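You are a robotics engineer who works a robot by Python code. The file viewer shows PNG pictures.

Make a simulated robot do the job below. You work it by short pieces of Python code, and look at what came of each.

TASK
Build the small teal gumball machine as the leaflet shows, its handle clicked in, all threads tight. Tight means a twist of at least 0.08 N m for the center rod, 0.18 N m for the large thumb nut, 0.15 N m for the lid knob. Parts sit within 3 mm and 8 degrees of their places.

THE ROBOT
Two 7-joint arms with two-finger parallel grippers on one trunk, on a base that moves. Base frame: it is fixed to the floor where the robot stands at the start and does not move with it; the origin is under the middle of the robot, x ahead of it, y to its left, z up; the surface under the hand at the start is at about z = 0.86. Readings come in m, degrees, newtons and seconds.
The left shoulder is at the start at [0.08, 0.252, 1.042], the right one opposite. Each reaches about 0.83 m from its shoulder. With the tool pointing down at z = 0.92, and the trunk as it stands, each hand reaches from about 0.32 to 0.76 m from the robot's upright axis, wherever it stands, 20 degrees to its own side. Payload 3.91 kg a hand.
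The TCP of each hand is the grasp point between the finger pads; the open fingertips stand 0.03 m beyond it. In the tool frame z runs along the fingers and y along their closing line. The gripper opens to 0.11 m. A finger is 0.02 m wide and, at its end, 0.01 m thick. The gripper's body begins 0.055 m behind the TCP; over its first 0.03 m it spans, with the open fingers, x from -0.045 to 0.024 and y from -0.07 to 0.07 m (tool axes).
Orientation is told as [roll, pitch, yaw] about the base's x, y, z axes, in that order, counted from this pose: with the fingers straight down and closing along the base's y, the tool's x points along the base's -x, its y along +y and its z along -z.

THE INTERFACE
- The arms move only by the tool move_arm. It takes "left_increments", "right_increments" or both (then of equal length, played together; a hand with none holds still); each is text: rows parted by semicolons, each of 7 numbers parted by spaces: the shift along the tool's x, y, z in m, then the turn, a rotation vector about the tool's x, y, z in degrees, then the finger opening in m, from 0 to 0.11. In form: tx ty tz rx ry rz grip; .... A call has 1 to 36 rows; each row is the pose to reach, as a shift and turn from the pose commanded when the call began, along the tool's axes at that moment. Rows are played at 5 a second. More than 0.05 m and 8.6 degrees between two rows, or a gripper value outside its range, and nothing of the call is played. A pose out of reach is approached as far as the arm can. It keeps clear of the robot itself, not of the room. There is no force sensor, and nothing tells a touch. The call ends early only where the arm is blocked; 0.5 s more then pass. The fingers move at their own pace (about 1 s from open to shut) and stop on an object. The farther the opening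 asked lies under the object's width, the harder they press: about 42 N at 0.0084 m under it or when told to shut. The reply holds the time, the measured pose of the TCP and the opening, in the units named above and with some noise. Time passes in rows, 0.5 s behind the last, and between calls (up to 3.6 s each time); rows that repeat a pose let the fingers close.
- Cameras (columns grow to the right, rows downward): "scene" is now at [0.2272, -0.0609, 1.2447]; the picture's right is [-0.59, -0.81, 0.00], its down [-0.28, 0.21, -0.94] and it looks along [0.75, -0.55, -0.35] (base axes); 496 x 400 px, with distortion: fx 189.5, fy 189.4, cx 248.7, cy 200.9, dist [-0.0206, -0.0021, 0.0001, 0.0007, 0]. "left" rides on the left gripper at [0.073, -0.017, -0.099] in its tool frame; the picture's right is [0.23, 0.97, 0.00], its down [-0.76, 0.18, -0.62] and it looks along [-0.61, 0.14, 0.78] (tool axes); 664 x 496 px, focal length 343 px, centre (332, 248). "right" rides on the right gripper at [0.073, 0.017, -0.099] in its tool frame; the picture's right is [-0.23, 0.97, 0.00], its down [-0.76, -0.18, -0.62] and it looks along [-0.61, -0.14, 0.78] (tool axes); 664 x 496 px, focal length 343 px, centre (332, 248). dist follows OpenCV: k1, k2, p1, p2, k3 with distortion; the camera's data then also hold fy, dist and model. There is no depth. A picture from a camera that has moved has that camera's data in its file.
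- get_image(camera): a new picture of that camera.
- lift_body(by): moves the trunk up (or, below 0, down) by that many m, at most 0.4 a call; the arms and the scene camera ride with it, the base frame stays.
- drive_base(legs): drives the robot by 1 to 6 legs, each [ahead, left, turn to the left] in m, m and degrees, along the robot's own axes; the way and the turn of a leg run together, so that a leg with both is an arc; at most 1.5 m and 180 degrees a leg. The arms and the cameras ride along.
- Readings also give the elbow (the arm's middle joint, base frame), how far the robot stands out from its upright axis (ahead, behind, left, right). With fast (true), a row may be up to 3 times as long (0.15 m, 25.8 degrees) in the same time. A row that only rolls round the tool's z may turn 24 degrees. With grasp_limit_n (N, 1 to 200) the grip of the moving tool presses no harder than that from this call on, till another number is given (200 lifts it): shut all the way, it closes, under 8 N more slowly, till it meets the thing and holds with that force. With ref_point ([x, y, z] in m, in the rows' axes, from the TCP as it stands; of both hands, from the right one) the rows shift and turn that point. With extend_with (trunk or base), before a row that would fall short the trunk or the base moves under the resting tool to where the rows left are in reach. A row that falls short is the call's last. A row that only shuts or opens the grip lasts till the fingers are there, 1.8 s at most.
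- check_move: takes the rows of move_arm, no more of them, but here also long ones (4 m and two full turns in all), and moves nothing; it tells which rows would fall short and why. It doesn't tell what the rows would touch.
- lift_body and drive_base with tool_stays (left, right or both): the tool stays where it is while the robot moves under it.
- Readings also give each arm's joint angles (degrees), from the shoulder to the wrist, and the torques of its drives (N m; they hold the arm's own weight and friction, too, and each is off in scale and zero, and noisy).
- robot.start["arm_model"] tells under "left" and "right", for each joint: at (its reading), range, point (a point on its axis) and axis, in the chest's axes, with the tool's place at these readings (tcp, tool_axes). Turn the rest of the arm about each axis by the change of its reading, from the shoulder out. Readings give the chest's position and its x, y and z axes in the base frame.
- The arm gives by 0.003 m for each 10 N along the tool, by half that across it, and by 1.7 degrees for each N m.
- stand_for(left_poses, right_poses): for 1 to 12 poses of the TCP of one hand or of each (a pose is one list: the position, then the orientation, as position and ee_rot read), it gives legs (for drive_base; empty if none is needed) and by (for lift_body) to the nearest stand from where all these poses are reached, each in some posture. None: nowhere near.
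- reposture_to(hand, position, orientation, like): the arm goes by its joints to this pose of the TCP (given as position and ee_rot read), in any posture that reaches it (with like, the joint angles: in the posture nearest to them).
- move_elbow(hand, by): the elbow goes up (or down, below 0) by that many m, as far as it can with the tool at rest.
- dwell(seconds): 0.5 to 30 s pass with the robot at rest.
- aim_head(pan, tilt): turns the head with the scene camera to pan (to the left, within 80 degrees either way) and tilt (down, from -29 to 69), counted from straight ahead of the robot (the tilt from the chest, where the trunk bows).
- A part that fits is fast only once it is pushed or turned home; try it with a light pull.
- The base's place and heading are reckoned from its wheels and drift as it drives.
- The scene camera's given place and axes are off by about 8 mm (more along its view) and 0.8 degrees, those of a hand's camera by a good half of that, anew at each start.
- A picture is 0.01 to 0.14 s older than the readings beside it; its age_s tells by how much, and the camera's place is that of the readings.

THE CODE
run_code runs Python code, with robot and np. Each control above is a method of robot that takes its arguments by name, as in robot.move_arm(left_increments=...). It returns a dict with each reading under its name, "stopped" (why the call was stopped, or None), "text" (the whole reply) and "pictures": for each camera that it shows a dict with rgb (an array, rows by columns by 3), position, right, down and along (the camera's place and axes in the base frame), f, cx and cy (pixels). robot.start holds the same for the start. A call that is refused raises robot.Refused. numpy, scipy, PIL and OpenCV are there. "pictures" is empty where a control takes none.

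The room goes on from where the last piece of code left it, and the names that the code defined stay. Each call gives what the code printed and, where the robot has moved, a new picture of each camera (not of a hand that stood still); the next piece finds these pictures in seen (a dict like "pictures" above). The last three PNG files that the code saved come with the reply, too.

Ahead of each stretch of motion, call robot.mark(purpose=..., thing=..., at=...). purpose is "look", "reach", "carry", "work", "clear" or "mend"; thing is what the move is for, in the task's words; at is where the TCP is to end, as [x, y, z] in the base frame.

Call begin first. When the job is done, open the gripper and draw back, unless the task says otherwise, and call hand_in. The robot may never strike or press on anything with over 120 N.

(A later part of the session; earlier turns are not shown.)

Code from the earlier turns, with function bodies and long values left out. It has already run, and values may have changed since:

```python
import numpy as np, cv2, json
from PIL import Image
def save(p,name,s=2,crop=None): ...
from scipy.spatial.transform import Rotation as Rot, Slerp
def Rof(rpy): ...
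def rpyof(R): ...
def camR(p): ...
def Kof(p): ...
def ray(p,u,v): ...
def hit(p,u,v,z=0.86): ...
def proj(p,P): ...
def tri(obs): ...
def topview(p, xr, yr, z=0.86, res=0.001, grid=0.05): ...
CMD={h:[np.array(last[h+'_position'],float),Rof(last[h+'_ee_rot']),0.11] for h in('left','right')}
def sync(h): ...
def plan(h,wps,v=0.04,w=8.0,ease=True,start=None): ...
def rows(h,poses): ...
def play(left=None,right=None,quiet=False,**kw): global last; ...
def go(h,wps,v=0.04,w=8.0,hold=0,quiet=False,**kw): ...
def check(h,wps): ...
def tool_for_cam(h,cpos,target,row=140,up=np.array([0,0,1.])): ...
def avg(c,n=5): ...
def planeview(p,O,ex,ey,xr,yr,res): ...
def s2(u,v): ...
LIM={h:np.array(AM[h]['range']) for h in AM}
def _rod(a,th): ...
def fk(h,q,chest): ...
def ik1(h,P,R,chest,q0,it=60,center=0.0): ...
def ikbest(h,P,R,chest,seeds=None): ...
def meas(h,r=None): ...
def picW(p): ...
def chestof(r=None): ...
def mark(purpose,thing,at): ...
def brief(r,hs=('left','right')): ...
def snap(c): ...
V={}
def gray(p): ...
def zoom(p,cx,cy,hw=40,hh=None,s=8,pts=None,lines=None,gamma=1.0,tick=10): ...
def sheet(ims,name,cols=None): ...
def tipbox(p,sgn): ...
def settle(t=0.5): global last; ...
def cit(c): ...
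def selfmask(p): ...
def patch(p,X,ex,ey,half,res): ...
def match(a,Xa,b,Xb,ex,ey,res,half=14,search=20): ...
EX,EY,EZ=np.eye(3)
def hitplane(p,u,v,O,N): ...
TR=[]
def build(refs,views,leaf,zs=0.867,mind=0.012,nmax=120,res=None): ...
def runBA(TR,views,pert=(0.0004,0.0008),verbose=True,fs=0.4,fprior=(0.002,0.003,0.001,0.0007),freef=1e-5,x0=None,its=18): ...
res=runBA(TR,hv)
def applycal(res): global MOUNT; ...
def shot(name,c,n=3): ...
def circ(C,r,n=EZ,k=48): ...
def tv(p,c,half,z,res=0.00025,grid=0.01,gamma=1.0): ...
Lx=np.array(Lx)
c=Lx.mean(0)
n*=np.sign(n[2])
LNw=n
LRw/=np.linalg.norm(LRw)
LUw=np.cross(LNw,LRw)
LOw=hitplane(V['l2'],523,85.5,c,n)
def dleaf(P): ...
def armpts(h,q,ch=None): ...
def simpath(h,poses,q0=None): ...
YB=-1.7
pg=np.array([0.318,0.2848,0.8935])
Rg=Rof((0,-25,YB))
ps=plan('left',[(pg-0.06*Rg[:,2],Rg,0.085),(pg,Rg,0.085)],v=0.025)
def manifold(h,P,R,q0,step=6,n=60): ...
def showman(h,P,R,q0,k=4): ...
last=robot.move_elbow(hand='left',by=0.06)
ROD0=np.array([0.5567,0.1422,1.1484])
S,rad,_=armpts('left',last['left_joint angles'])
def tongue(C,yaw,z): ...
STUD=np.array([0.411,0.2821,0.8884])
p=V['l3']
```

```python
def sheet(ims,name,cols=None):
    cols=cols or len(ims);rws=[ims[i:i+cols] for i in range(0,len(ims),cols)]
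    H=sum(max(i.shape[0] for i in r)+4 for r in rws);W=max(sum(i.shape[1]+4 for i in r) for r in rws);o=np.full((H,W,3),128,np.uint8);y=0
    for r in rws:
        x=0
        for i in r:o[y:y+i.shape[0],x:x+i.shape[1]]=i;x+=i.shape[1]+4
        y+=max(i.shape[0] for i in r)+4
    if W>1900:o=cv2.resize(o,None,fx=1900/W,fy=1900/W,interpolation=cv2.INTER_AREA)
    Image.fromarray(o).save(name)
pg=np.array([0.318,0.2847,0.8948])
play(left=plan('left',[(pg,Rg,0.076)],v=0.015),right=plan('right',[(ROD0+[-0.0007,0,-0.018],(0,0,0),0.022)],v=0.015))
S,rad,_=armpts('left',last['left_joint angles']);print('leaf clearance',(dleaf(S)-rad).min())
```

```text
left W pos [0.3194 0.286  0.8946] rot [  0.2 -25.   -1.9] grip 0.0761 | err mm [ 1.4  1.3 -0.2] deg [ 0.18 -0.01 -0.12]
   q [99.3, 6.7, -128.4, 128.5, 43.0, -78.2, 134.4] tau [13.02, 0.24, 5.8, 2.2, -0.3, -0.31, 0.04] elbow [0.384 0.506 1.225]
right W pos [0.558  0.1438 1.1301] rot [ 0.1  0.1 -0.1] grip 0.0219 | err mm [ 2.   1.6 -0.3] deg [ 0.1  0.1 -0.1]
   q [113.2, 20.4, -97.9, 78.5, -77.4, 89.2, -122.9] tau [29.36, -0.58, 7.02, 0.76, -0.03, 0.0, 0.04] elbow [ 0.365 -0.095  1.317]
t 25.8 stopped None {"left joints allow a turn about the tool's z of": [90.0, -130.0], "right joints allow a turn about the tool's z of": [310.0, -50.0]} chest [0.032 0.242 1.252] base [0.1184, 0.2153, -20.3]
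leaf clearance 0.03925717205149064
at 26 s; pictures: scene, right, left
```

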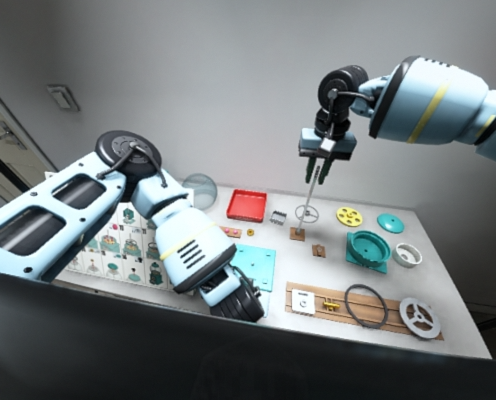

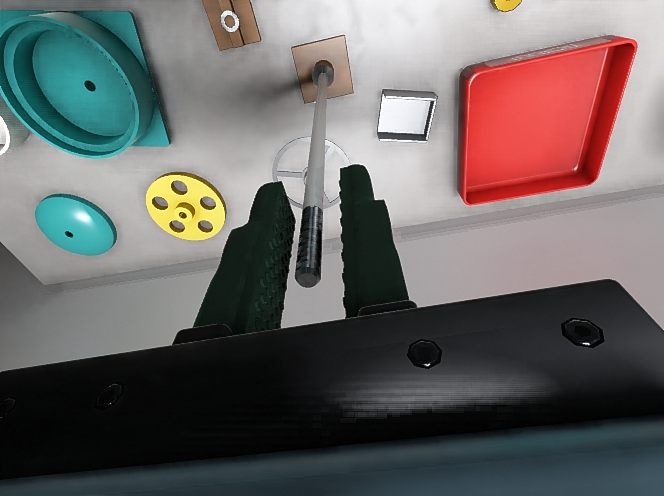

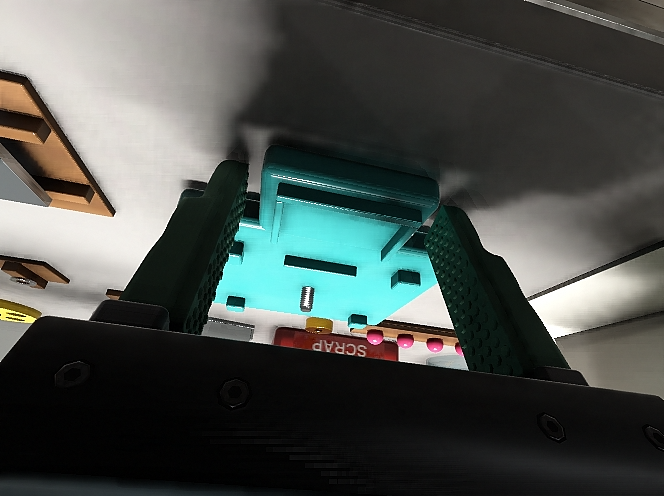

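```python
shot('r3','right');shot('l4','left')
print(proj(V['r3'],ROD0),proj(V['l4'],STUD))
def corr(h,P,R=None,g=None):
    Pm,Rm=meas(h);c=CMD[h]
    return (c[0]+(np.array(P)-Pm),c[1] if R is None else (Rof(R) if np.ndim(R)==1 else R)@Rm.T@c[1],c[2] if g is None else g)
a=corr('left',pg,Rg,0.070);b=corr('right',ROD0+[0,0,-0.018],(0,0,0),0.015)
play(left=[a],right=[b],grasp_limit_n=22)
shot('r4','right');shot('l5','left')
sheet([zoom(V['r3'],310,270,25,25,8,lines=[proj(V['r3'],circ(ROD0,0.004))]),zoom(V['r4'],312,270,25,25,8,lines=[proj(V['r4'],circ(ROD0,0.004))]),zoom(V['l4'],308,300,25,25,8,lines=[proj(V['l4'],circ(STUD,0.004))]),zoom(V['l5'],308,300,25,25,8,lines=[proj(V['l5'],circ(STUD,0.004))])],'a.png')
```

```text
[[306.2303 277.2653]] [[305.0315 308.0435]]
left W pos [0.3167 0.2844 0.8955] rot [ -0.3 -25.1  -1.7] grip 0.0698 | err mm [0.2 1.  0.5] deg [-0.09 -0.1  -0.24]
   q [99.1, 6.6, -128.2, 128.8, 42.7, -78.4, 134.8] tau [13.33, 0.22, 5.79, 2.22, -0.28, -0.25, -0.02] elbow [0.382 0.509 1.224]
right W pos [0.5554 0.141  1.1298] rot [ 0.1  0.1 -0.1] grip 0.0151 | err mm [ 0.6  0.4 -0.9] deg [ 0.2  0.2 -0.2]
   q [113.3, 20.9, -97.9, 79.2, -77.4, 89.1, -122.7] tau [28.32, -0.77, 6.98, 0.31, 0.0, -0.08, -0.05] elbow [ 0.364 -0.102  1.319]
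t 27.0 stopped None {"left joints allow a turn about the tool's z of": [90.0, -130.0], "right joints allow a turn about the tool's z of": [310.0, -50.0]} chest [0.032 0.242 1.252] base [0.1183, 0.2153, -20.3]
at 27 s; pictures: scene, right, left, a.png
```

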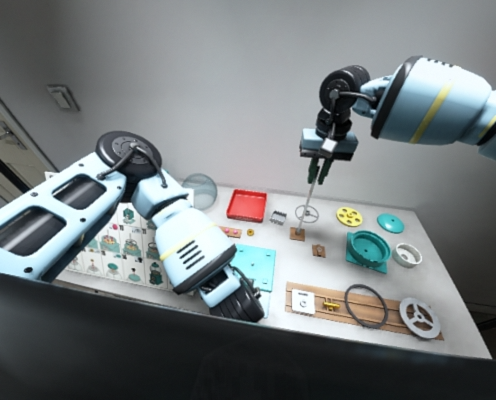

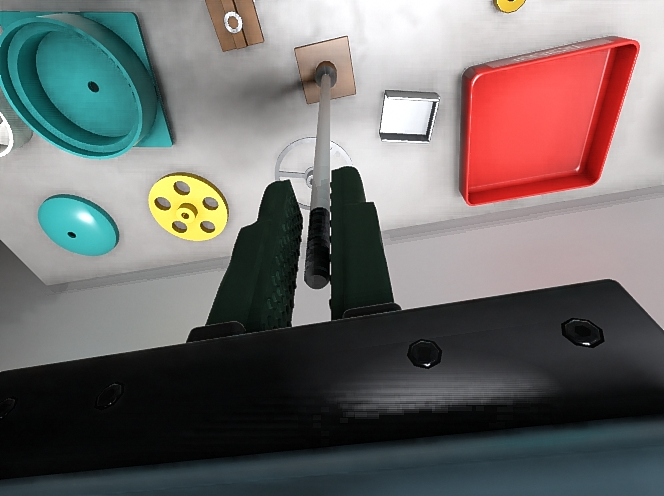

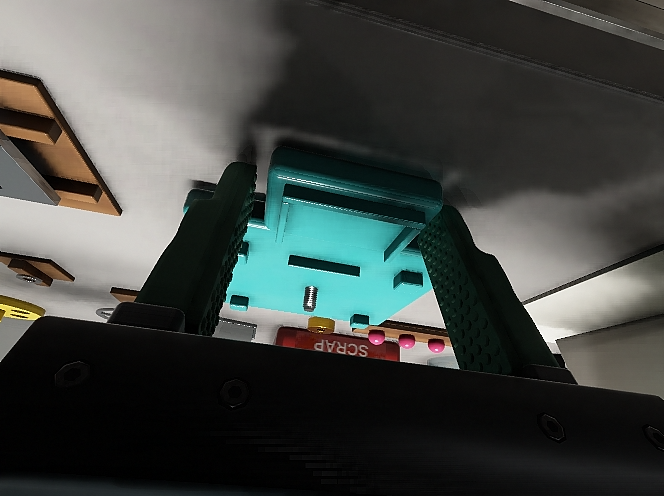

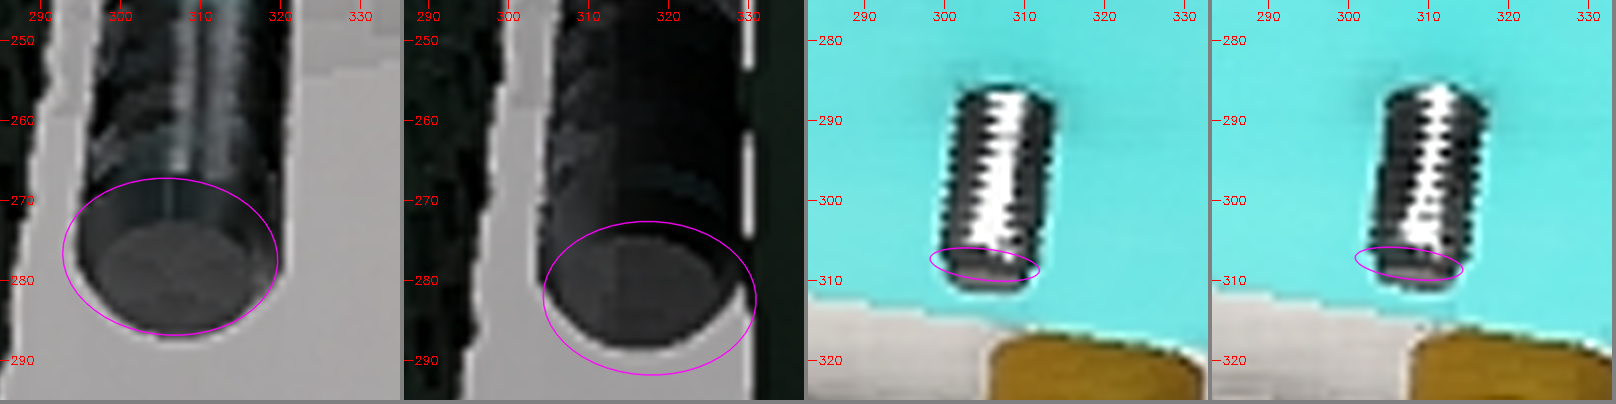

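```python
for a,b in(('r3','r4'),('l4','l5')):print('given d',(V[b]['given'][0]-V[a]['given'][0])*1e3,'tool d',(V[b]['position']-V[a]['position'])*1e3)
def grip(h,g,**kw): return play(**{h:[(CMD[h][0],CMD[h][1],g)]},**kw)
play(left=[(CMD['left'][0],CMD['left'][1],0.0)],right=[(CMD['right'][0]+[0.0003,0.0005,0],CMD['right'][1],0.0)]*1,grasp_limit_n=22)
if last['left_grip_width']>0.066 or last['right_grip_width']>0.009: settle(1.0);brief(last)
shot('r5','right')
mark("carry","center rod",[0.411,0.282,1.17])
go('right',[(CMD['right'][0]+[0,0,0.04],None,None)],v=0.012)
shot('r6','right');shot('l6','left')
sheet([zoom(V['r5'],322,180,40,125,3,tick=20),zoom(V['r6'],322,180,40,125,3,tick=20),zoom(V['l6'],330,240,130,125,3,tick=20)],'a.png')
```

```text
given d [-1.7934 -2.6747 -0.4   ] tool d [-2.5793 -2.8543 -0.3   ]
given d [-1.3584 -0.0687 -0.4   ] tool d [-2.7871 -1.2027  0.9004]
left W pos [0.3178 0.2855 0.8954] rot [ -0.2 -25.1  -1.7] grip 0.0637 | err mm [1.3 2.1 0.4] deg [-0.  -0.1 -0.2]
   q [99.1, 6.6, -128.2, 128.7, 42.7, -78.5, 134.8] tau [13.04, -0.79, 7.36, 1.76, -0.65, 0.03, -0.03] elbow [0.382 0.509 1.224]
right W pos [0.5572 0.1438 1.1302] rot [ 0.   0.  -0.1] grip 0.0074 | err mm [ 2.2  2.7 -0.5] deg [ 0.1  0.1 -0.2]
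   q [113.3, 20.6, -97.9, 78.9, -77.4, 89.2, -122.6] tau [28.03, 0.35, 7.54, 1.13, 0.03, -0.19, -0.01] elbow [ 0.362 -0.1    1.319]
t 27.8 stopped None {"left joints allow a turn about the tool's z of": [90.0, -130.0], "right joints allow a turn about the tool's z of": [310.0, -50.0]} chest [0.031 0.242 1.252] base [0.1184, 0.2153, -20.3]
right W pos [0.5565 0.1435 1.1698] rot [ 0.1  0.  -0.1] grip 0.0074 | err mm [ 1.5  2.4 -0.9] deg [ 0.2  0.1 -0.2]
   q [116.2, 20.0, -95.8, 76.6, -75.3, 93.2, -123.7] tau [29.98, -0.34, 7.54, 0.86, 0.01, 0.0, -0.02] elbow [ 0.36  -0.096  1.336]
t 29.2 stopped None {"right joints allow a turn about the tool's z of": [310.0, -50.0]} chest [0.031 0.242 1.252] base [0.1184, 0.2153, -20.3]
at 29 s; pictures: scene, right, left, a.png
```

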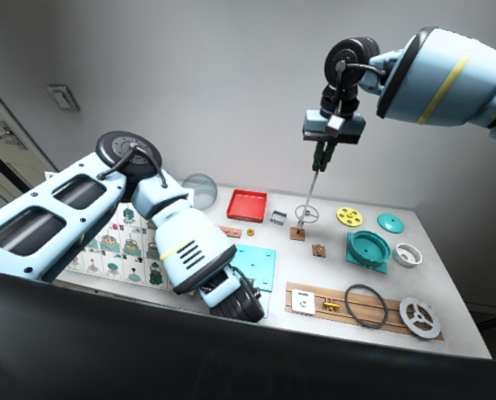

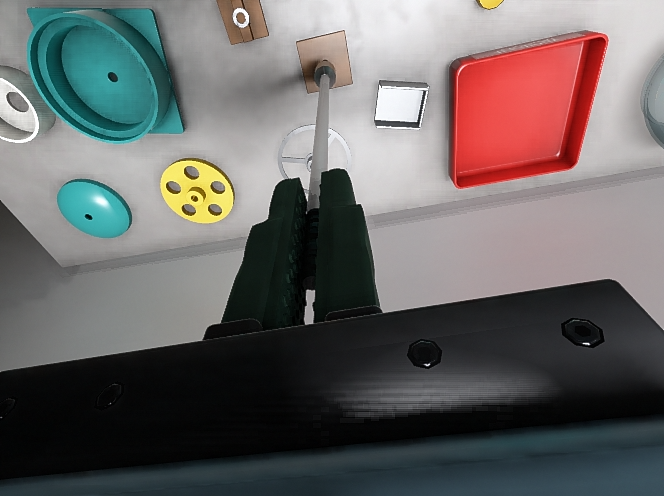

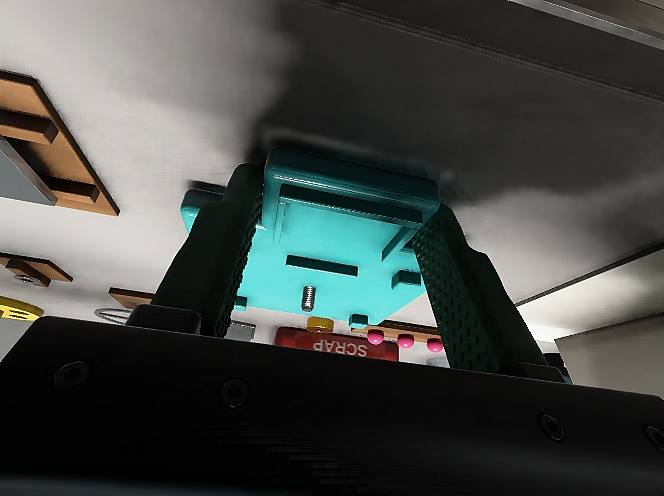

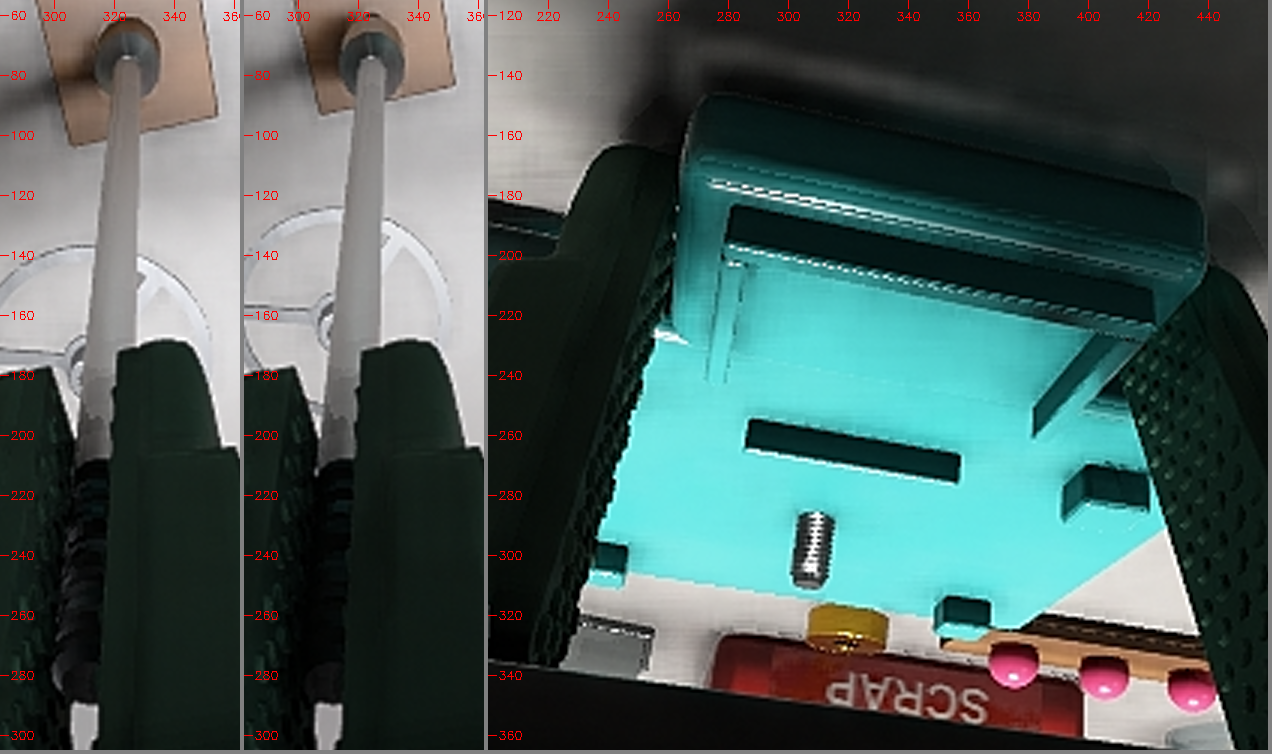

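```python
def setLM(res):
    for t,X in zip(res['TR'],res['X']):
        t['X']=X.copy();es={n:np.linalg.norm(proj(V[n],X)[0]-uv) for n,uv in t['obs'].items() if n in res['views']}
        t['obs']={n:t['obs'][n] for n in t['obs'] if es.get(n,0)<1.2};t['ok']=len(t['obs'])>=(2 if t['leaf'] else 3) and (t['leaf'] or 0.855<X[2]<0.9)
setLM(res)
def dropLM(c,r):
    for t in TR:
        if np.linalg.norm(t['X'][:2]-np.array(c)[:2])<r:t['dead']=True
def matchall(name,search=10):
    p=V[name];p.setdefault('mask',selfmask(p));out=[]
    for t in TR:
        if not t.get('ok') or t.get('dead'):continue
        X=t['X'];u,v=proj(p,X)[0]
        if not(8<u<656 and 8<v<400) or p['mask'][int(v),int(u)]==0:continue
        d=X-p['position'];D=np.linalg.norm(d);d/=D
        def sim(n):
            e=X-V[n]['position'];De=np.linalg.norm(e);return np.degrees(np.arccos(np.clip(e@d/De,-1,1)))+15*abs(np.log(De/D))
        refs=sorted([n for n in t['obs'] if n!=name],key=sim)
        if not refs or sim(refs[0])>(60 if t['leaf'] else 35):continue
        n=refs[0];ex,ey=(LRw,LUw) if t['leaf'] else (EX,EY);N=np.cross(ex,ey)
        Xa=hitplane(V[n],*t['obs'][n],X,N);m=match(V[n],Xa,p,X,ex,ey,max(0.0005,min(0.0008,D/450)),half=13,search=search)
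        if m:out.append((t,m[0]))
    return out
def setpose(p,P,R):
    p['position']=P;p['right'],p['down'],p['along']=R.T;t,Rm=MOUNT[p['cam']];Rt=R@Rm.T;p['ttool']=(P-Rt@t,Rt)
def localize(name,verbose=True,store=True):
    p=V[name];Pt,Rt=p['tool'];P0_,R0_=Pt+Rt@MOUNT[p['cam']][0],Rt@MOUNT[p['cam']][1];setpose(p,P0_,R0_)
    M=matchall(name)
    if len(M)<3:
        if verbose:print(name,'few landmarks',len(M))
        return p
    X=np.array([t['X'] for t,_ in M]);U=np.array([u for _,u in M])
    def f(x):
        c=(X-P0_-x[:3])@(Rot.from_rotvec(x[3:]).as_matrix()@R0_);return np.r_[((c[:,:2]/c[:,2:]*343.4+[331.5,247.5]-U)/0.5).ravel(),x[:3]/0.0008,x[3:]/0.0018]
    x=np.zeros(6)
    for it in range(10):
        r=f(x);J=np.array([(f(x+1e-7*np.eye(6)[j])-r)/1e-7 for j in range(6)]).T;e=np.linalg.norm(r[:-6].reshape(-1,2),axis=1)*0.5
        w=np.r_[np.repeat(1/(1+(e/max(0.7,4*0.6**it))**2),2),np.ones(6)];H=J.T@(J*w[:,None]);x=x-np.linalg.solve(H,J.T@(w*r))
    setpose(p,P0_+x[:3],Rot.from_rotvec(x[3:]).as_matrix()@R0_)
    if store:
        for (t,u),ei in zip(M,e):
            if ei<1.2:t['obs'][name]=u
    if verbose:print(name,'n',len(M),'in',(e<1).sum(),'med',np.median(e).round(2),'true tcp',p['ttool'][0],'-read mm',((p['ttool'][0]-Pt)*1e3).round(1),'deg',np.degrees(x[3:]).round(2),'sd',(np.sqrt(np.diag(np.linalg.inv(H)))[:3]*1e3).round(1))
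    return p
dropLM(ROD0,0.04)
for n in('r2','r3','r4','r5','r6','l3','l4','l5','l6'):localize(n)
print('given - true cam',[((V[n]['given'][0]-V[n]['position'])*1e3).round(1) for n in('r2','r3','r4','r5','r6')])
```

```text
r2 n 19 in 16 med 0.36 true tcp [0.5591 0.1418 1.1968] -read mm [ 0.9 -0.4  0.3] deg [ 0.01 -0.08 -0.03] sd [0.6 0.5 0.5]
r3 n 12 in 11 med 0.28 true tcp [0.5584 0.1434 1.1303] -read mm [ 0.4 -0.4  0.2] deg [-0.04 -0.02 -0.03] sd [0.5 0.5 0.5]
r4 n 13 in 11 med 0.36 true tcp [0.5566 0.1408 1.1304] -read mm [ 1.2 -0.2  0.6] deg [-0.03 -0.1  -0.01] sd [0.5 0.5 0.5]
r5 n 15 in 13 med 0.23 true tcp [0.5571 0.1428 1.1305] -read mm [-0.2 -1.   0.3] deg [-0.1   0.03 -0.04] sd [0.5 0.5 0.5]
r6 n 17 in 16 med 0.36 true tcp [0.5569 0.1426 1.1703] -read mm [ 0.4 -0.9  0.5] deg [-0.05 -0.03 -0.07] sd [0.5 0.6 0.5]
l3 n 17 in 10 med 0.84 true tcp [0.2903 0.2859 0.9521] -read mm [-0.4 -0.1  0.7] deg [-0.01 -0.01 -0.  ] sd [0.3 0.5 0.4]
l4 n 3 in 3 med 0.38 true tcp [0.3189 0.286  0.8939] -read mm [-0.5  0.  -0.7] deg [-0.05  0.07  0.01] sd [0.5 0.5 0.5]
l5 n 3 in 3 med 0.36 true tcp [0.3169 0.2843 0.8948] -read mm [ 0.1 -0.1 -0.7] deg [-0.06  0.05  0.02] sd [0.5 0.5 0.5]
l6 n 3 in 3 med 0.25 true tcp [0.3174 0.2852 0.8946] -read mm [-0.4 -0.3 -0.8] deg [-0.05  0.07 -0.02] sd [0.5 0.5 0.5]
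given - true cam [array([-5.6, -3.1,  6.5]), array([-5.9, -4. ,  6.4]), array([-5.8, -4. ,  6. ]), array([-5.9, -4.2,  7.3]), array([-4.8, -4.5,  6.4])]
at 29 s; pictures: none, as the robot has not moved
```

```python
def totool(p,X): P,R=p.get('ttool',p['tool']);return (np.atleast_2d(X)-P)@R
def fromtool(p,X): P,R=p.get('ttool',p['tool']);return np.atleast_2d(X)@R.T+P
def toolhit(p,u,v,z):
    P,R=p.get('ttool',p['tool']);return totool(p,hitplane(p,u,v,P+z*R[:,2],R[:,2]))[0]
print(toolhit(V['r6'],324.6,76.5,0.243))
T=np.array([0.4105,0.281,1.167])
check('right',[(T,(0,0,65)),(T,(0,0,-50)),(T,(0,0,-150)),(T,(0,0,-240))])
mark("carry","center rod",T-[0,0,0.015])
go('right',[(T,(0,0,65),None)],v=0.025,w=7)
settle();shot('r7','right');shot('l7','left');localize('r7');localize('l7')
sheet([zoom(V['r7'],324,70,30,30,10,lines=[proj(V['r7'],circ(STUD,0.004)),proj(V['r7'],circ(STUD+[0,0,0.034],0.009))]),zoom(V['l7'],305,320,40,40,8,lines=[proj(V['l7'],circ(STUD,0.004)),proj(V['l7'],circ(STUD+[0,0,0.012],0.009))])],'a.png')
```

```text
[0.0003 0.0003 0.243 ]
right hand would fall short: row 4 (row 4: joint 7 at its end (1 is at the shoulder); short by 0.001 m and 37.0 degrees; another posture of the arm reaches the last pose; with extend_with the robot looks for a place from which the rows are in reach)
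right W pos [0.4098 0.2837 1.1673] rot [ 0.  -0.1 64.8] grip 0.0074 | err mm [-0.7  2.7  0.3] deg [ 0.09 -0.04 -0.2 ]
   q [115.9, 7.3, -88.8, 95.3, -74.2, 91.6, -156.4] tau [25.36, 2.2, 7.53, 0.4, 0.07, 0.04, -0.01] elbow [ 0.373 -0.023  1.34 ]
t 31.7 stopped None {"right joints allow a turn about the tool's z of": [320.0, -10.0]} chest [0.031 0.242 1.252] base [0.1184, 0.2153, -20.3]
r7 n 12 in 10 med 0.59 true tcp [0.4096 0.2834 1.168 ] -read mm [-0.4  0.   0.7] deg [ 0.02 -0.    0.01] sd [0.5 0.6 0.5]
l7 n 3 in 3 med 0.25 true tcp [0.3175 0.2852 0.8946] -read mm [-0.3 -0.3 -0.8] deg [-0.05  0.08 -0.01] sd [0.5 0.5 0.5]
at 32 s; pictures: scene, right, a.png
```

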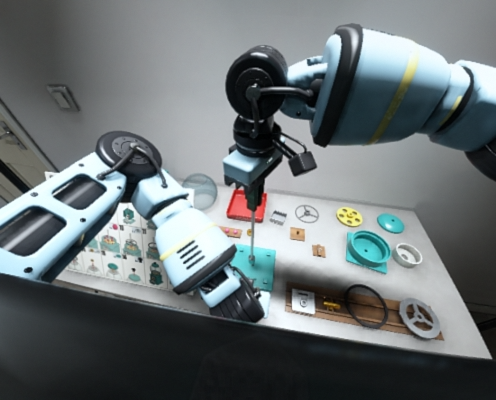

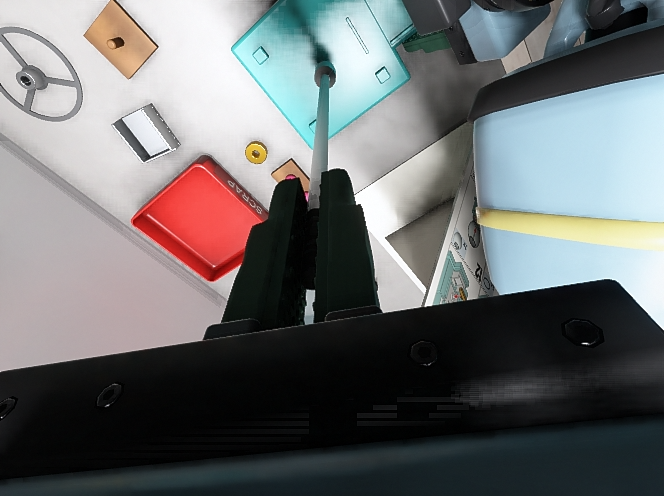

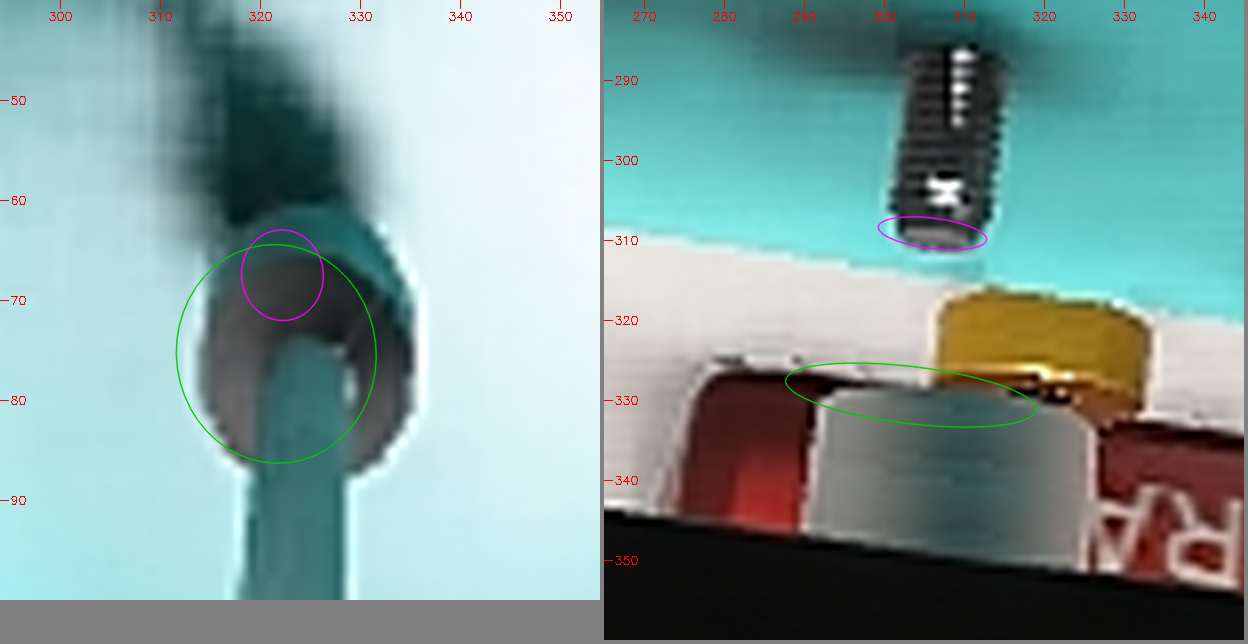

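```python
from scipy.ndimage import map_coordinates
def edgefit(model,x0,views,sig,search=(4,3,2,1.5),thr=6,verbose=True,usemask=True):
    """model(x,p)->list of Nx3 polylines. fits x to image edges in the views."""
    x0=np.array(x0,float);x=x0.copy();sig=np.array(sig,float);ps=[V[v] if isinstance(v,str) else v for v in views]
    for p in ps:
        if 'sm' not in p:p['sm']=cv2.GaussianBlur(p['rgb'].astype(np.float32),(0,0),0.6)
        if 'mask' not in p:p['mask']=selfmask(p) if p['cam']!='scene' else np.full(p['rgb'].shape[:2],255,np.uint8)
    def pr(x):return [[proj(p,L) for L in model(x,p)] for p in ps]
    for S in search:
        cur=pr(x);T=[];N=[];OK=[]
        for p,Ls in zip(ps,cur):
            for L in Ls:
                t=np.gradient(L,axis=0);t/=np.linalg.norm(t,axis=1)[:,None]+1e-9;n=np.c_[-t[:,1],t[:,0]];s=np.arange(-S-0.5,S+0.51,0.25)
                prof=0
                for a in(-0.7,0,0.7):
                    Q=L[:,None]+s[None,:,None]*n[:,None]+a*t[:,None]
                    prof=prof+np.stack([map_coordinates(p['sm'][...,c],[Q[...,1],Q[...,0]],order=1,mode='nearest') for c in range(3)],-1)/3
                g=np.linalg.norm(prof[:,4:]-prof[:,:-4],axis=2)/np.sqrt(3);ss=s[2:-2];gw=g*np.exp(-0.5*(ss/(1.3*S))**2);k=gw.argmax(1);ar=np.arange(len(k))
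                for _ in range(2):
                    kk=np.clip(k,1,len(ss)-2);k=np.where(g[ar,kk+1]>g[ar,k],kk+1,np.where(g[ar,kk-1]>g[ar,k],kk-1,k))
                kk=np.clip(k,1,len(ss)-2);den=g[ar,kk-1]-2*g[ar,kk]+g[ar,kk+1];off=ss[kk]+np.clip(0.5*(g[ar,kk-1]-g[ar,kk+1])/np.minimum(den,-1e-6),-1,1)*0.25
                H,W=p['mask'].shape;ins=(L[:,0]>2)&(L[:,0]<W-3)&(L[:,1]>2)&(L[:,1]<H-3);mk=p['mask'][np.clip(L[:,1],0,H-1).astype(int),np.clip(L[:,0],0,W-1).astype(int)]>0
                OK.append(ins&(mk|(not usemask))&(g[ar,kk]>thr)&(k==kk));T.append(L+off[:,None]*n);N.append(n)
        T=np.vstack(T);N=np.vstack(N);OK=np.concatenate(OK)
        def f(x):return np.r_[((np.vstack([L for Ls in pr(x) for L in Ls])-T)*N).sum(1)[OK]/0.6,(x-x0)/sig]
        for it in range(4):
            r=f(x);J=np.array([(f(x+sig[j]*1e-3*np.eye(len(x))[j])-r)/1e-3 for j in range(len(x))]).T;e=r[:-len(x)]*0.6
            w=np.r_[1/(1+(e/max(0.5,S/3))**2),np.ones(len(x))];Hh=J.T@(J*w[:,None]);x=x-np.linalg.solve(Hh,J.T@(w*r))*sig
    if verbose:print('fit',x,'+-',np.sqrt(np.diag(np.linalg.inv(Hh)))*sig,'n',OK.sum(),'/',len(OK),'med',np.median(np.abs(e)).round(2))
    return x
def seg(a,b,n=12): return np.array(a,float)+np.linspace(0,1,n)[:,None]*(np.array(b,float)-np.array(a,float))
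def arc(p,C,r,part='all',n=EZ,k=48,span=85):
    n=np.array(n,float);d=p['position']-np.array(C);a=d-n*(d@n);a/=np.linalg.norm(a);b=np.cross(n,a)
    lo,hi={'all':(0,360-360/k),'near':(-span,span),'far':(180-span,180+span)}[part] if isinstance(part,str) else part
    t=np.radians(np.linspace(lo,hi,max(5,int(k*(hi-lo)/360))))[:,None];return np.array(C)+r*(np.cos(t)*a+np.sin(t)*b)
def sides(p,A,B,r,n=10):
    A=np.array(A,float);B=np.array(B,float);ax=(B-A)/np.linalg.norm(B-A);d=p['position']-A;d=d-ax*(d@ax);D=np.linalg.norm(d);a=d/D;b=np.cross(ax,a);c=min(r/D,0.99);s=np.sqrt(1-c*c)
    return [seg(A+r*(c*a+sg*s*b),B+r*(c*a+sg*s*b),n) for sg in(-1,1)]
def show(model,x,views,name='a.png',size=560,pad=8,gamma=1.0,cols=None,smax=14):
    ims=[]
    for v in views:
        p=V[v] if isinstance(v,str) else v;Ls=[proj(p,L) for L in model(x,p)];A=np.vstack(Ls);H,W=p['rgb'].shape[:2];A=np.clip(A,0,[W,H]);lo,hi=A.min(0)-pad,A.max(0)+pad;c=(lo+hi)/2;hw,hh=np.ceil((hi-lo)/2).astype(int)
        s=int(np.clip(size/(2*max(hw,hh)),1,smax));ims.append(zoom(p,c[0],c[1],hw,hh,s,lines=Ls,gamma=gamma,tick=10 if s>4 else 20 if s>2 else 50))
    if name:sheet(ims,name,cols)
    return ims
def m_stud(x,p): return sides(p,[x[0],x[1],0.878],[x[0],x[1],0.887],x[2])
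xs=edgefit(m_stud,[0.411,0.2821,0.0038],['l7'],[0.0003,0.003,0.001])
def m_coup(x,p):
    B=np.array(x[:3]);r=x[3]
    if p['cam']=='left':return sides(p,B+[0,0,0.002],B+[0,0,0.009],r)+[arc(p,B,r,'near',span=50)]
    return [arc(p,B,r,'near',span=80),arc(p,B+[0,0,0.022],r,(95,150)),arc(p,B+[0,0,0.022],r,(210,265))]
xc=edgefit(m_coup,[0.409,0.2848,0.902,0.01],['l7','r7'],[0.003,0.003,0.003,0.001],usemask=False,search=(2.5,2,1.5))
show(m_coup,xc,['l7','r7'],size=400);print('in tool',totool(V['r7'],xc[:3]))
```

```text
fit [0.411  0.2825 0.0037] +- [0.0003 0.0001 0.0001] n 20 / 20 med 0.19
fit [0.4096 0.2852 0.9016 0.0097] +- [0.0002 0.0001 0.0001 0.0001] n 64 / 68 med 0.33
in tool [[-0.001   0.0002  0.2664]]
at 32 s; pictures: a.png
```

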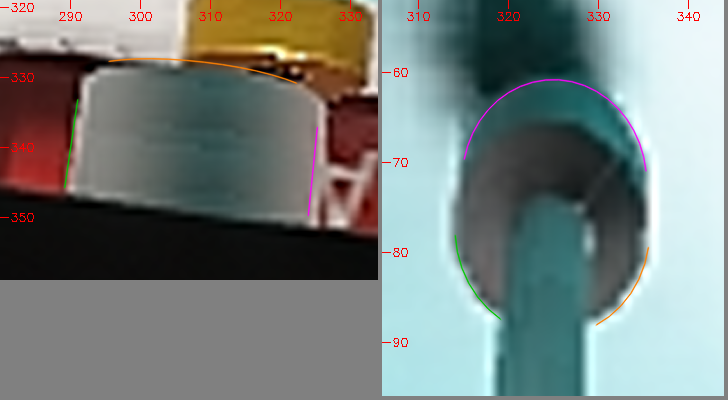

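```python
def rel(h,d,dR=None,g=None,v=0.006,**kw):
    R=CMD[h][1] if dR is None else Rot.from_rotvec(dR,degrees=True).as_matrix()@CMD[h][1]
    return go(h,[(CMD[h][0]+np.array(d),R,g)],v=v,**kw)
rel('right',[0.0014,-0.0027,-0.0105])
settle();shot('r8','right');shot('l8','left');localize('r8');setpose(V['l8'],V['l7']['position'],camR(V['l7']))
xs=edgefit(m_stud,xs,['l8'],[0.0003,0.003,0.001])
xc=edgefit(m_coup,[0.411,0.2825,0.891,0.0097],['l8','r8'],[0.003,0.003,0.003,0.0005],usemask=False,search=(3,2,1.5))
show(lambda x,p:m_coup(x,p)+m_stud(xs,p),xc,['l8','r8'],size=400);print('in tool',totool(V['r8'],xc[:3]))
```

```text
right W pos [0.4137 0.2803 1.1567] rot [ 0.1  0.  64.7] grip 0.0074 | err mm [1.8 2.  0.2] deg [ 0.04  0.09 -0.3 ]
   q [114.9, 7.9, -89.5, 95.9, -75.2, 90.9, -156.6] tau [25.43, 2.65, 7.81, 0.51, -0.06, -0.06, 0.0] elbow [ 0.374 -0.025  1.335]
t 32.9 stopped None {"right joints allow a turn about the tool's z of": [340.0, -10.0]} chest [0.032 0.242 1.252] base [0.1184, 0.2153, -20.3]
r8 n 11 in 7 med 0.74 true tcp [0.4126 0.2801 1.1578] -read mm [-1.  -0.4  0.7] deg [-0.02  0.    0.06] sd [0.5 0.6 0.5]
fit [0.411  0.2825 0.0037] +- [0.0003 0.0001 0.0001] n 20 / 20 med 0.19
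fit [0.4126 0.282  0.8919 0.01  ] +- [0.0002 0.0001 0.0001 0.0001] n 65 / 68 med 0.38
in tool [[-0.0013  0.0004  0.2659]]
at 33 s; pictures: scene, right, a.png
```

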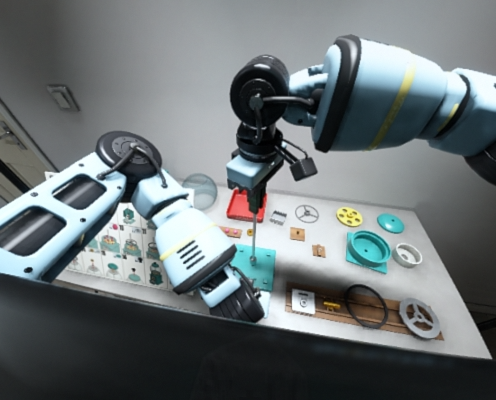

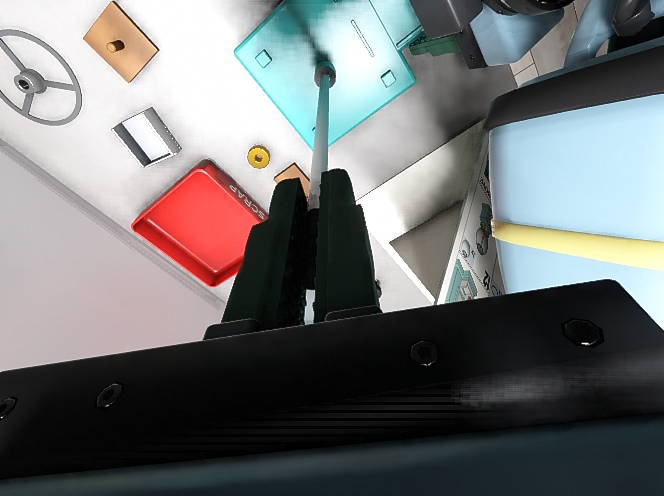

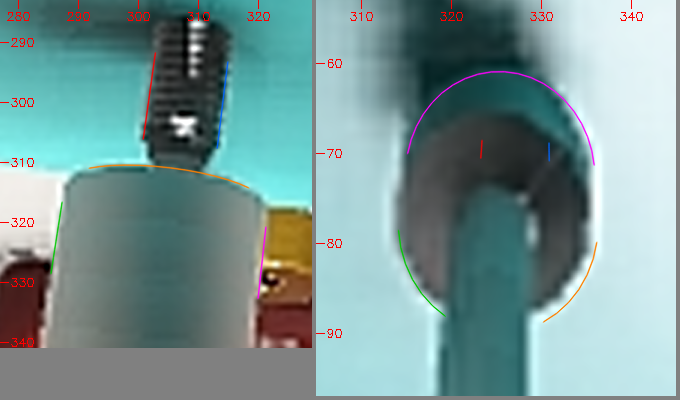

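```python
def Rz(a): return _rod([0,0,1],np.radians(a))
def rect(hx,hy,z,c=(0,0),n=10,inset=0.12,which=(0,1,2,3)):
    P=[(hx,hy),(-hx,hy),(-hx,-hy),(hx,-hy)];o=[]
    for i in which:
        a=np.array([c[0]+P[i][0],c[1]+P[i][1],z]);b=np.array([c[0]+P[(i+1)%4][0],c[1]+P[(i+1)%4][1],z]);o.append(seg(a+inset*(b-a),b-inset*(b-a),n))
    return o  # 0:+y side 1:-x side 2:-y side 3:+x side
def place(Ls,x,y,yaw,z=0): R=Rz(yaw);return [L@R.T+[x,y,z] for L in Ls]
def boxsil(p,hx,hy,z0,z1,c,pose,n=6,inset=0.15):
    # outline edges of an upright box as seen from p: foot of sides facing the camera, top of the others
    q=Rz(pose[2]).T@(p['position']-[pose[0],pose[1],0])-[c[0],c[1],0];face=[q[1]>hy,q[0]<-hx,q[1]<-hy,q[0]>hx];o=[]
    for i in range(4):o+=rect(hx,hy,z0 if face[i] else z1,c,n,inset,(i,))
    return place(o,*pose)
def m_base(x,p):
    o=[]
    for sx in(-1,1):
        for sy in(-1,1):o+=boxsil(p,x[4],x[4],x[5],x[6],(sx*x[3],sy*x[3]),x[:3],n=4,inset=0.25)
    return o+boxsil(p,x[7],x[7],0.8635,x[5]-0.001,(0,0),x[:3],n=24,inset=0.05)
xb=edgefit(m_base,[0.411,0.2821,-1.7,0.0435,0.006,0.876,0.881,0.065],['l2','pl','l1'],[0.002,0.002,1,0.002,0.001,0.001,0.002,0.001],search=(3,2,1.5))
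sg=[0.003,0.003,1]+[1e-5]*5
xb8=edgefit(m_base,xb,['r8'],sg,search=(3,2,1.5));xb7=edgefit(m_base,xb,['r7'],sg,search=(3,2,1.5))
sheet(show(m_base,xb,['l2'],None,700)+show(m_base,xb8,['r8'],None,700),'a.png')
for n,x_ in(('r7',xb7),('r8',xb8)):
    z={'r7':0.9016,'r8':0.8919}[n];c=edgefit(m_coup,[*({'r7':(0.4096,0.2852),'r8':(0.4126,0.282)}[n]),z,0.0098],[n],[0.003,0.003,1e-5,0.0005],usemask=False,search=(2,1.5));print(n,'coupling-base mm',(c[:2]-x_[:2])*1e3)
```

```text
fit [ 0.4107  0.2821 -1.6824  0.0433  0.0051  0.8745  0.8819  0.0657] +- [0.0001 0.0001 0.0558 0.0001 0.0001 0.0002 0.0004 0.0001] n 329 / 480 med 0.15
fit [ 0.4108  0.2815 -1.7693  0.0433  0.0051  0.8745  0.8819  0.0657] +- [0.0001 0.0001 0.099  0.     0.     0.     0.     0.    ] n 101 / 160 med 0.13
fit [ 0.4107  0.2815 -1.7957  0.0433  0.0051  0.8745  0.8819  0.0657] +- [0.0001 0.0001 0.1007 0.     0.     0.     0.     0.    ] n 104 / 160 med 0.15
fit [0.4096 0.2847 0.9016 0.0097] +- [0.0001 0.0001 0.     0.0001] n 33 / 35 med 0.08
r7 coupling-base mm [-1.0985  3.2136]
fit [0.4126 0.2811 0.8919 0.0097] +- [0.0001 0.0001 0.     0.0001] n 32 / 35 med 0.14
r8 coupling-base mm [ 1.7376 -0.4154]
at 33 s; pictures: a.png
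```

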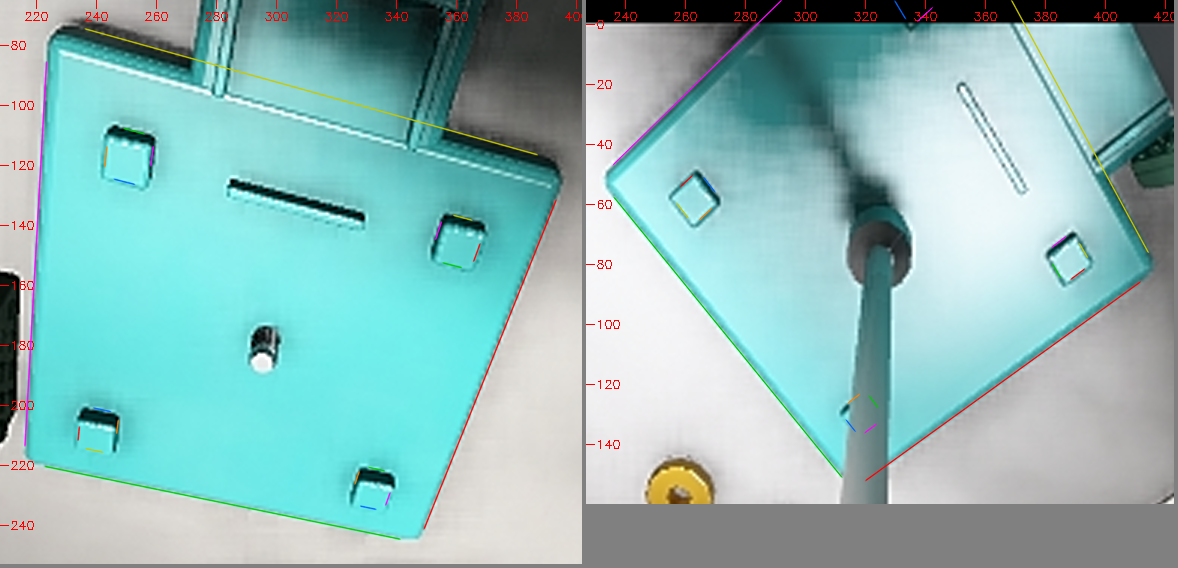

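```python
def rodstate(tag,z):
    shot('r'+tag,'right');shot('l'+tag,'left');localize('r'+tag,store=False);setpose(V['l'+tag],V['l7']['position'],camR(V['l7']))
    b=edgefit(m_base,xb8,['r'+tag],sg,search=(3,2,1.5),verbose=False)
    c=edgefit(m_coup,[0.411,0.2822,z,0.0098],['l'+tag,'r'+tag],[0.003,0.003,0.003,0.0002],usemask=False,search=(4,3,2,1.5),verbose=False)
    c2=edgefit(m_coup,c,['r'+tag],[0.003,0.003,1e-5,0.0005],usemask=False,search=(2,1.5),verbose=False)
    print('base',b[:3],'coupling',c,'offset right-cam mm',(c2[:2]-b[:2])*1e3,'left-cam w mm',(c[1]-0.2825)*1e3)
    show(lambda x,p:m_coup(x,p)+m_stud(xs,p),c,['l'+tag,'r'+tag],size=300);return c
rel('right',[-0.0011,0.0002,-0.003]);c=rodstate('9',0.889)
```

```text
right W pos [0.4118 0.2799 1.155 ] rot [ 0.1 -0.1 64.6] grip 0.0074 | err mm [1.  1.4 1.5] deg [ 0.13  0.05 -0.4 ]
   q [114.8, 7.9, -89.7, 96.2, -75.4, 90.7, -156.3] tau [25.05, 2.55, 7.85, 0.65, -0.1, -0.09, -0.01] elbow [ 0.372 -0.027  1.335]
t 33.9 stopped None {"right joints allow a turn about the tool's z of": [340.0, -10.0]} chest [0.032 0.242 1.252] base [0.1184, 0.2153, -20.3]
r9 n 11 in 8 med 0.52 true tcp [0.4113 0.28   1.1553] -read mm [-0.5  0.1  0.3] deg [ 0.01 -0.01  0.06] sd [0.5 0.6 0.5]
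base [ 0.4107  0.2814 -1.8057] coupling [0.4114 0.2822 0.8892 0.0099] offset right-cam mm [ 0.677  -0.2187] left-cam w mm -0.3248331544316585
at 34 s; pictures: scene, a.png
```

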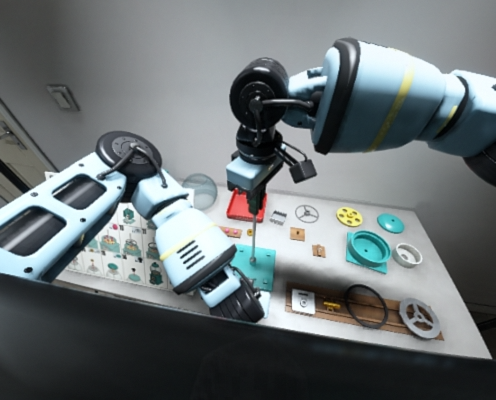

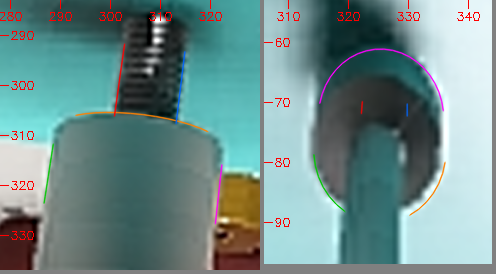

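```python
rel('right',[-0.0005,0.0002,-0.006],v=0.003);c=rodstate('10',0.885)
```

```text
right W pos [0.4125 0.2809 1.1501] rot [ 0.1  0.  64.6] grip 0.0074 | err mm [2.2 2.2 2.6] deg [ 0.04  0.09 -0.4 ]
   q [114.2, 7.7, -90.1, 96.3, -76.0, 90.2, -156.2] tau [25.04, 1.34, 7.55, 0.56, -0.03, 0.09, 0.03] elbow [ 0.375 -0.025  1.328]
t 35.1 stopped None {"right joints allow a turn about the tool's z of": [340.0, -10.0]} chest [0.031 0.242 1.252] base [0.1183, 0.2153, -20.3]
r10 n 10 in 8 med 0.46 true tcp [0.4116 0.2812 1.1497] -read mm [-0.9  0.3 -0.4] deg [0.01 0.02 0.08] sd [0.5 0.6 0.5]
base [ 0.4109  0.2814 -1.8498] coupling [0.4113 0.2829 0.8831 0.0098] offset right-cam mm [0.4229 0.7369] left-cam w mm 0.39436887489974204
at 35 s; pictures: scene, right, a.png
```

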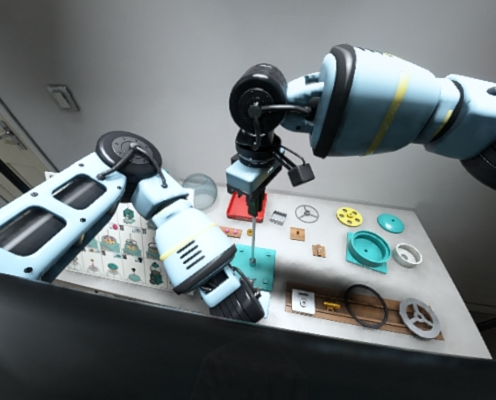

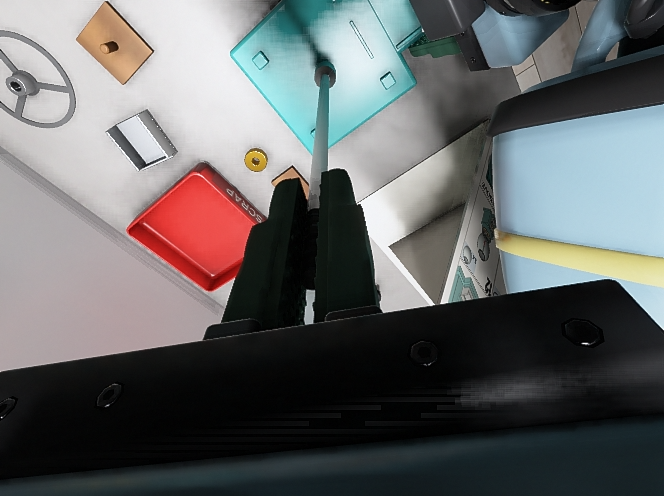

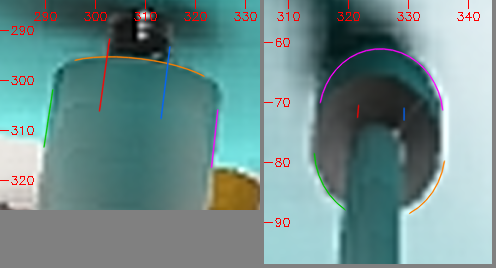

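```python
rel('right',[-0.0002,-0.0002,-0.005],v=0.003);c=rodstate('11',0.880)
```

```text
right W pos [0.411  0.2811 1.1445] rot [ 0.   0.  64.6] grip 0.0074 | err mm [0.9 2.6 2. ] deg [ 0.   0.  -0.4]
   q [113.9, 7.8, -90.3, 96.7, -76.3, 89.9, -155.9] tau [22.55, 0.44, 6.68, 0.3, 0.03, -0.2, 0.03] elbow [ 0.375 -0.025  1.326]
t 35.8 stopped None {"right joints allow a turn about the tool's z of": [350.0, -10.0]} chest [0.031 0.242 1.252] base [0.1184, 0.2153, -20.3]
r11 n 9 in 6 med 0.66 true tcp [0.4106 0.2811 1.1456] -read mm [-0.4 -0.1  1.1] deg [ 0.02 -0.04  0.03] sd [0.5 0.6 0.6]
base [ 0.4109  0.2815 -1.7618] coupling [0.4111 0.2823 0.8799 0.0099] offset right-cam mm [0.2041 0.1432] left-cam w mm -0.1967124067827064
at 36 s; pictures: scene, a.png
```

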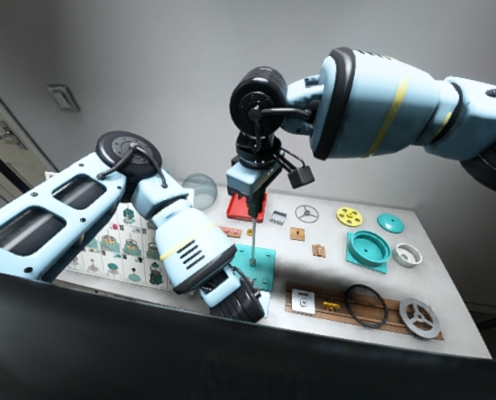

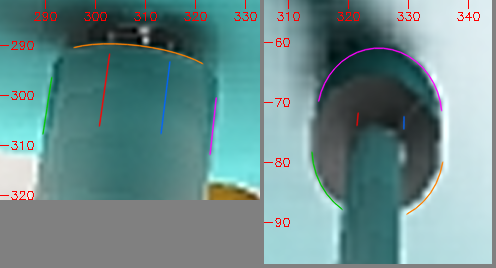

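```python
def roll(h,ang,dz=0.0,step=20,g=None,**kw):
    # turn about the tool's z (clockwise from above when the tool points down)
    p,R,g0=CMD[h];n=int(np.ceil(abs(ang)/step));g=g0 if g is None else g
    return play(**{h:[(p+[0,0,dz*k/n],R@_rod([0,0,1],np.radians(ang*k/n)),g) for k in range(1,n+1)]},**kw)
def rows(h,poses):
    p0,R0_,_=CMD[h];out=[];prev=np.zeros(3)
    for p,R,g in poses:
        t=R0_.T@(p-p0);rv=Rot.from_matrix(R0_.T@R).as_rotvec(degrees=True);a=np.linalg.norm(rv)
        if a>1e-6:
            alt=rv*(a-360)/a
            if np.linalg.norm(alt-prev)<np.linalg.norm(rv-prev):rv=alt
        prev=rv;out.append('%.5f %.5f %.5f %.3f %.3f %.3f %.4f'%(*t,*rv,np.clip(g,0,0.11)))
    return '; '.join(out)
def coupz(tag,z):
    shot('l'+tag,'left');setpose(V['l'+tag],V['l7']['position'],camR(V['l7']))
    c=edgefit(m_coup,[0.411,0.2824,z,0.0099],['l'+tag],[1e-5,0.002,0.003,0.0001],usemask=False,search=(3,2,1.5),verbose=False);print('coupling',c)
    sheet([zoom(V['l'+tag],308,295,30,22,8,lines=[proj(V['l'+tag],L) for L in m_coup(c,V['l'+tag])])],'a.png');return c
mark("work","center rod",meas('right')[0])
roll('right',170,dz=-0.0008);c=coupz('12',0.879)
```

```text
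right W pos [0.4123 0.2816 1.1443] rot [   0.1    0.5 -105. ] grip 0.0074 | err mm [2.2 3.1 2.6] deg [ 0.46 -0.23 -0.  ]
   q [128.4, 5.8, -106.0, 96.7, -62.9, 75.1, 8.4] tau [21.26, 3.34, 4.36, 0.19, 0.12, 1.33, 0.06] elbow [ 0.35  -0.014  1.398]
t 37.9 stopped None {"right joints allow a turn about the tool's z of": [180.0, -180.0]} chest [0.032 0.243 1.252] base [0.1184, 0.2153, -20.3]
coupling [0.411  0.2825 0.8793 0.0099]
at 38 s; pictures: scene, right, a.png
```

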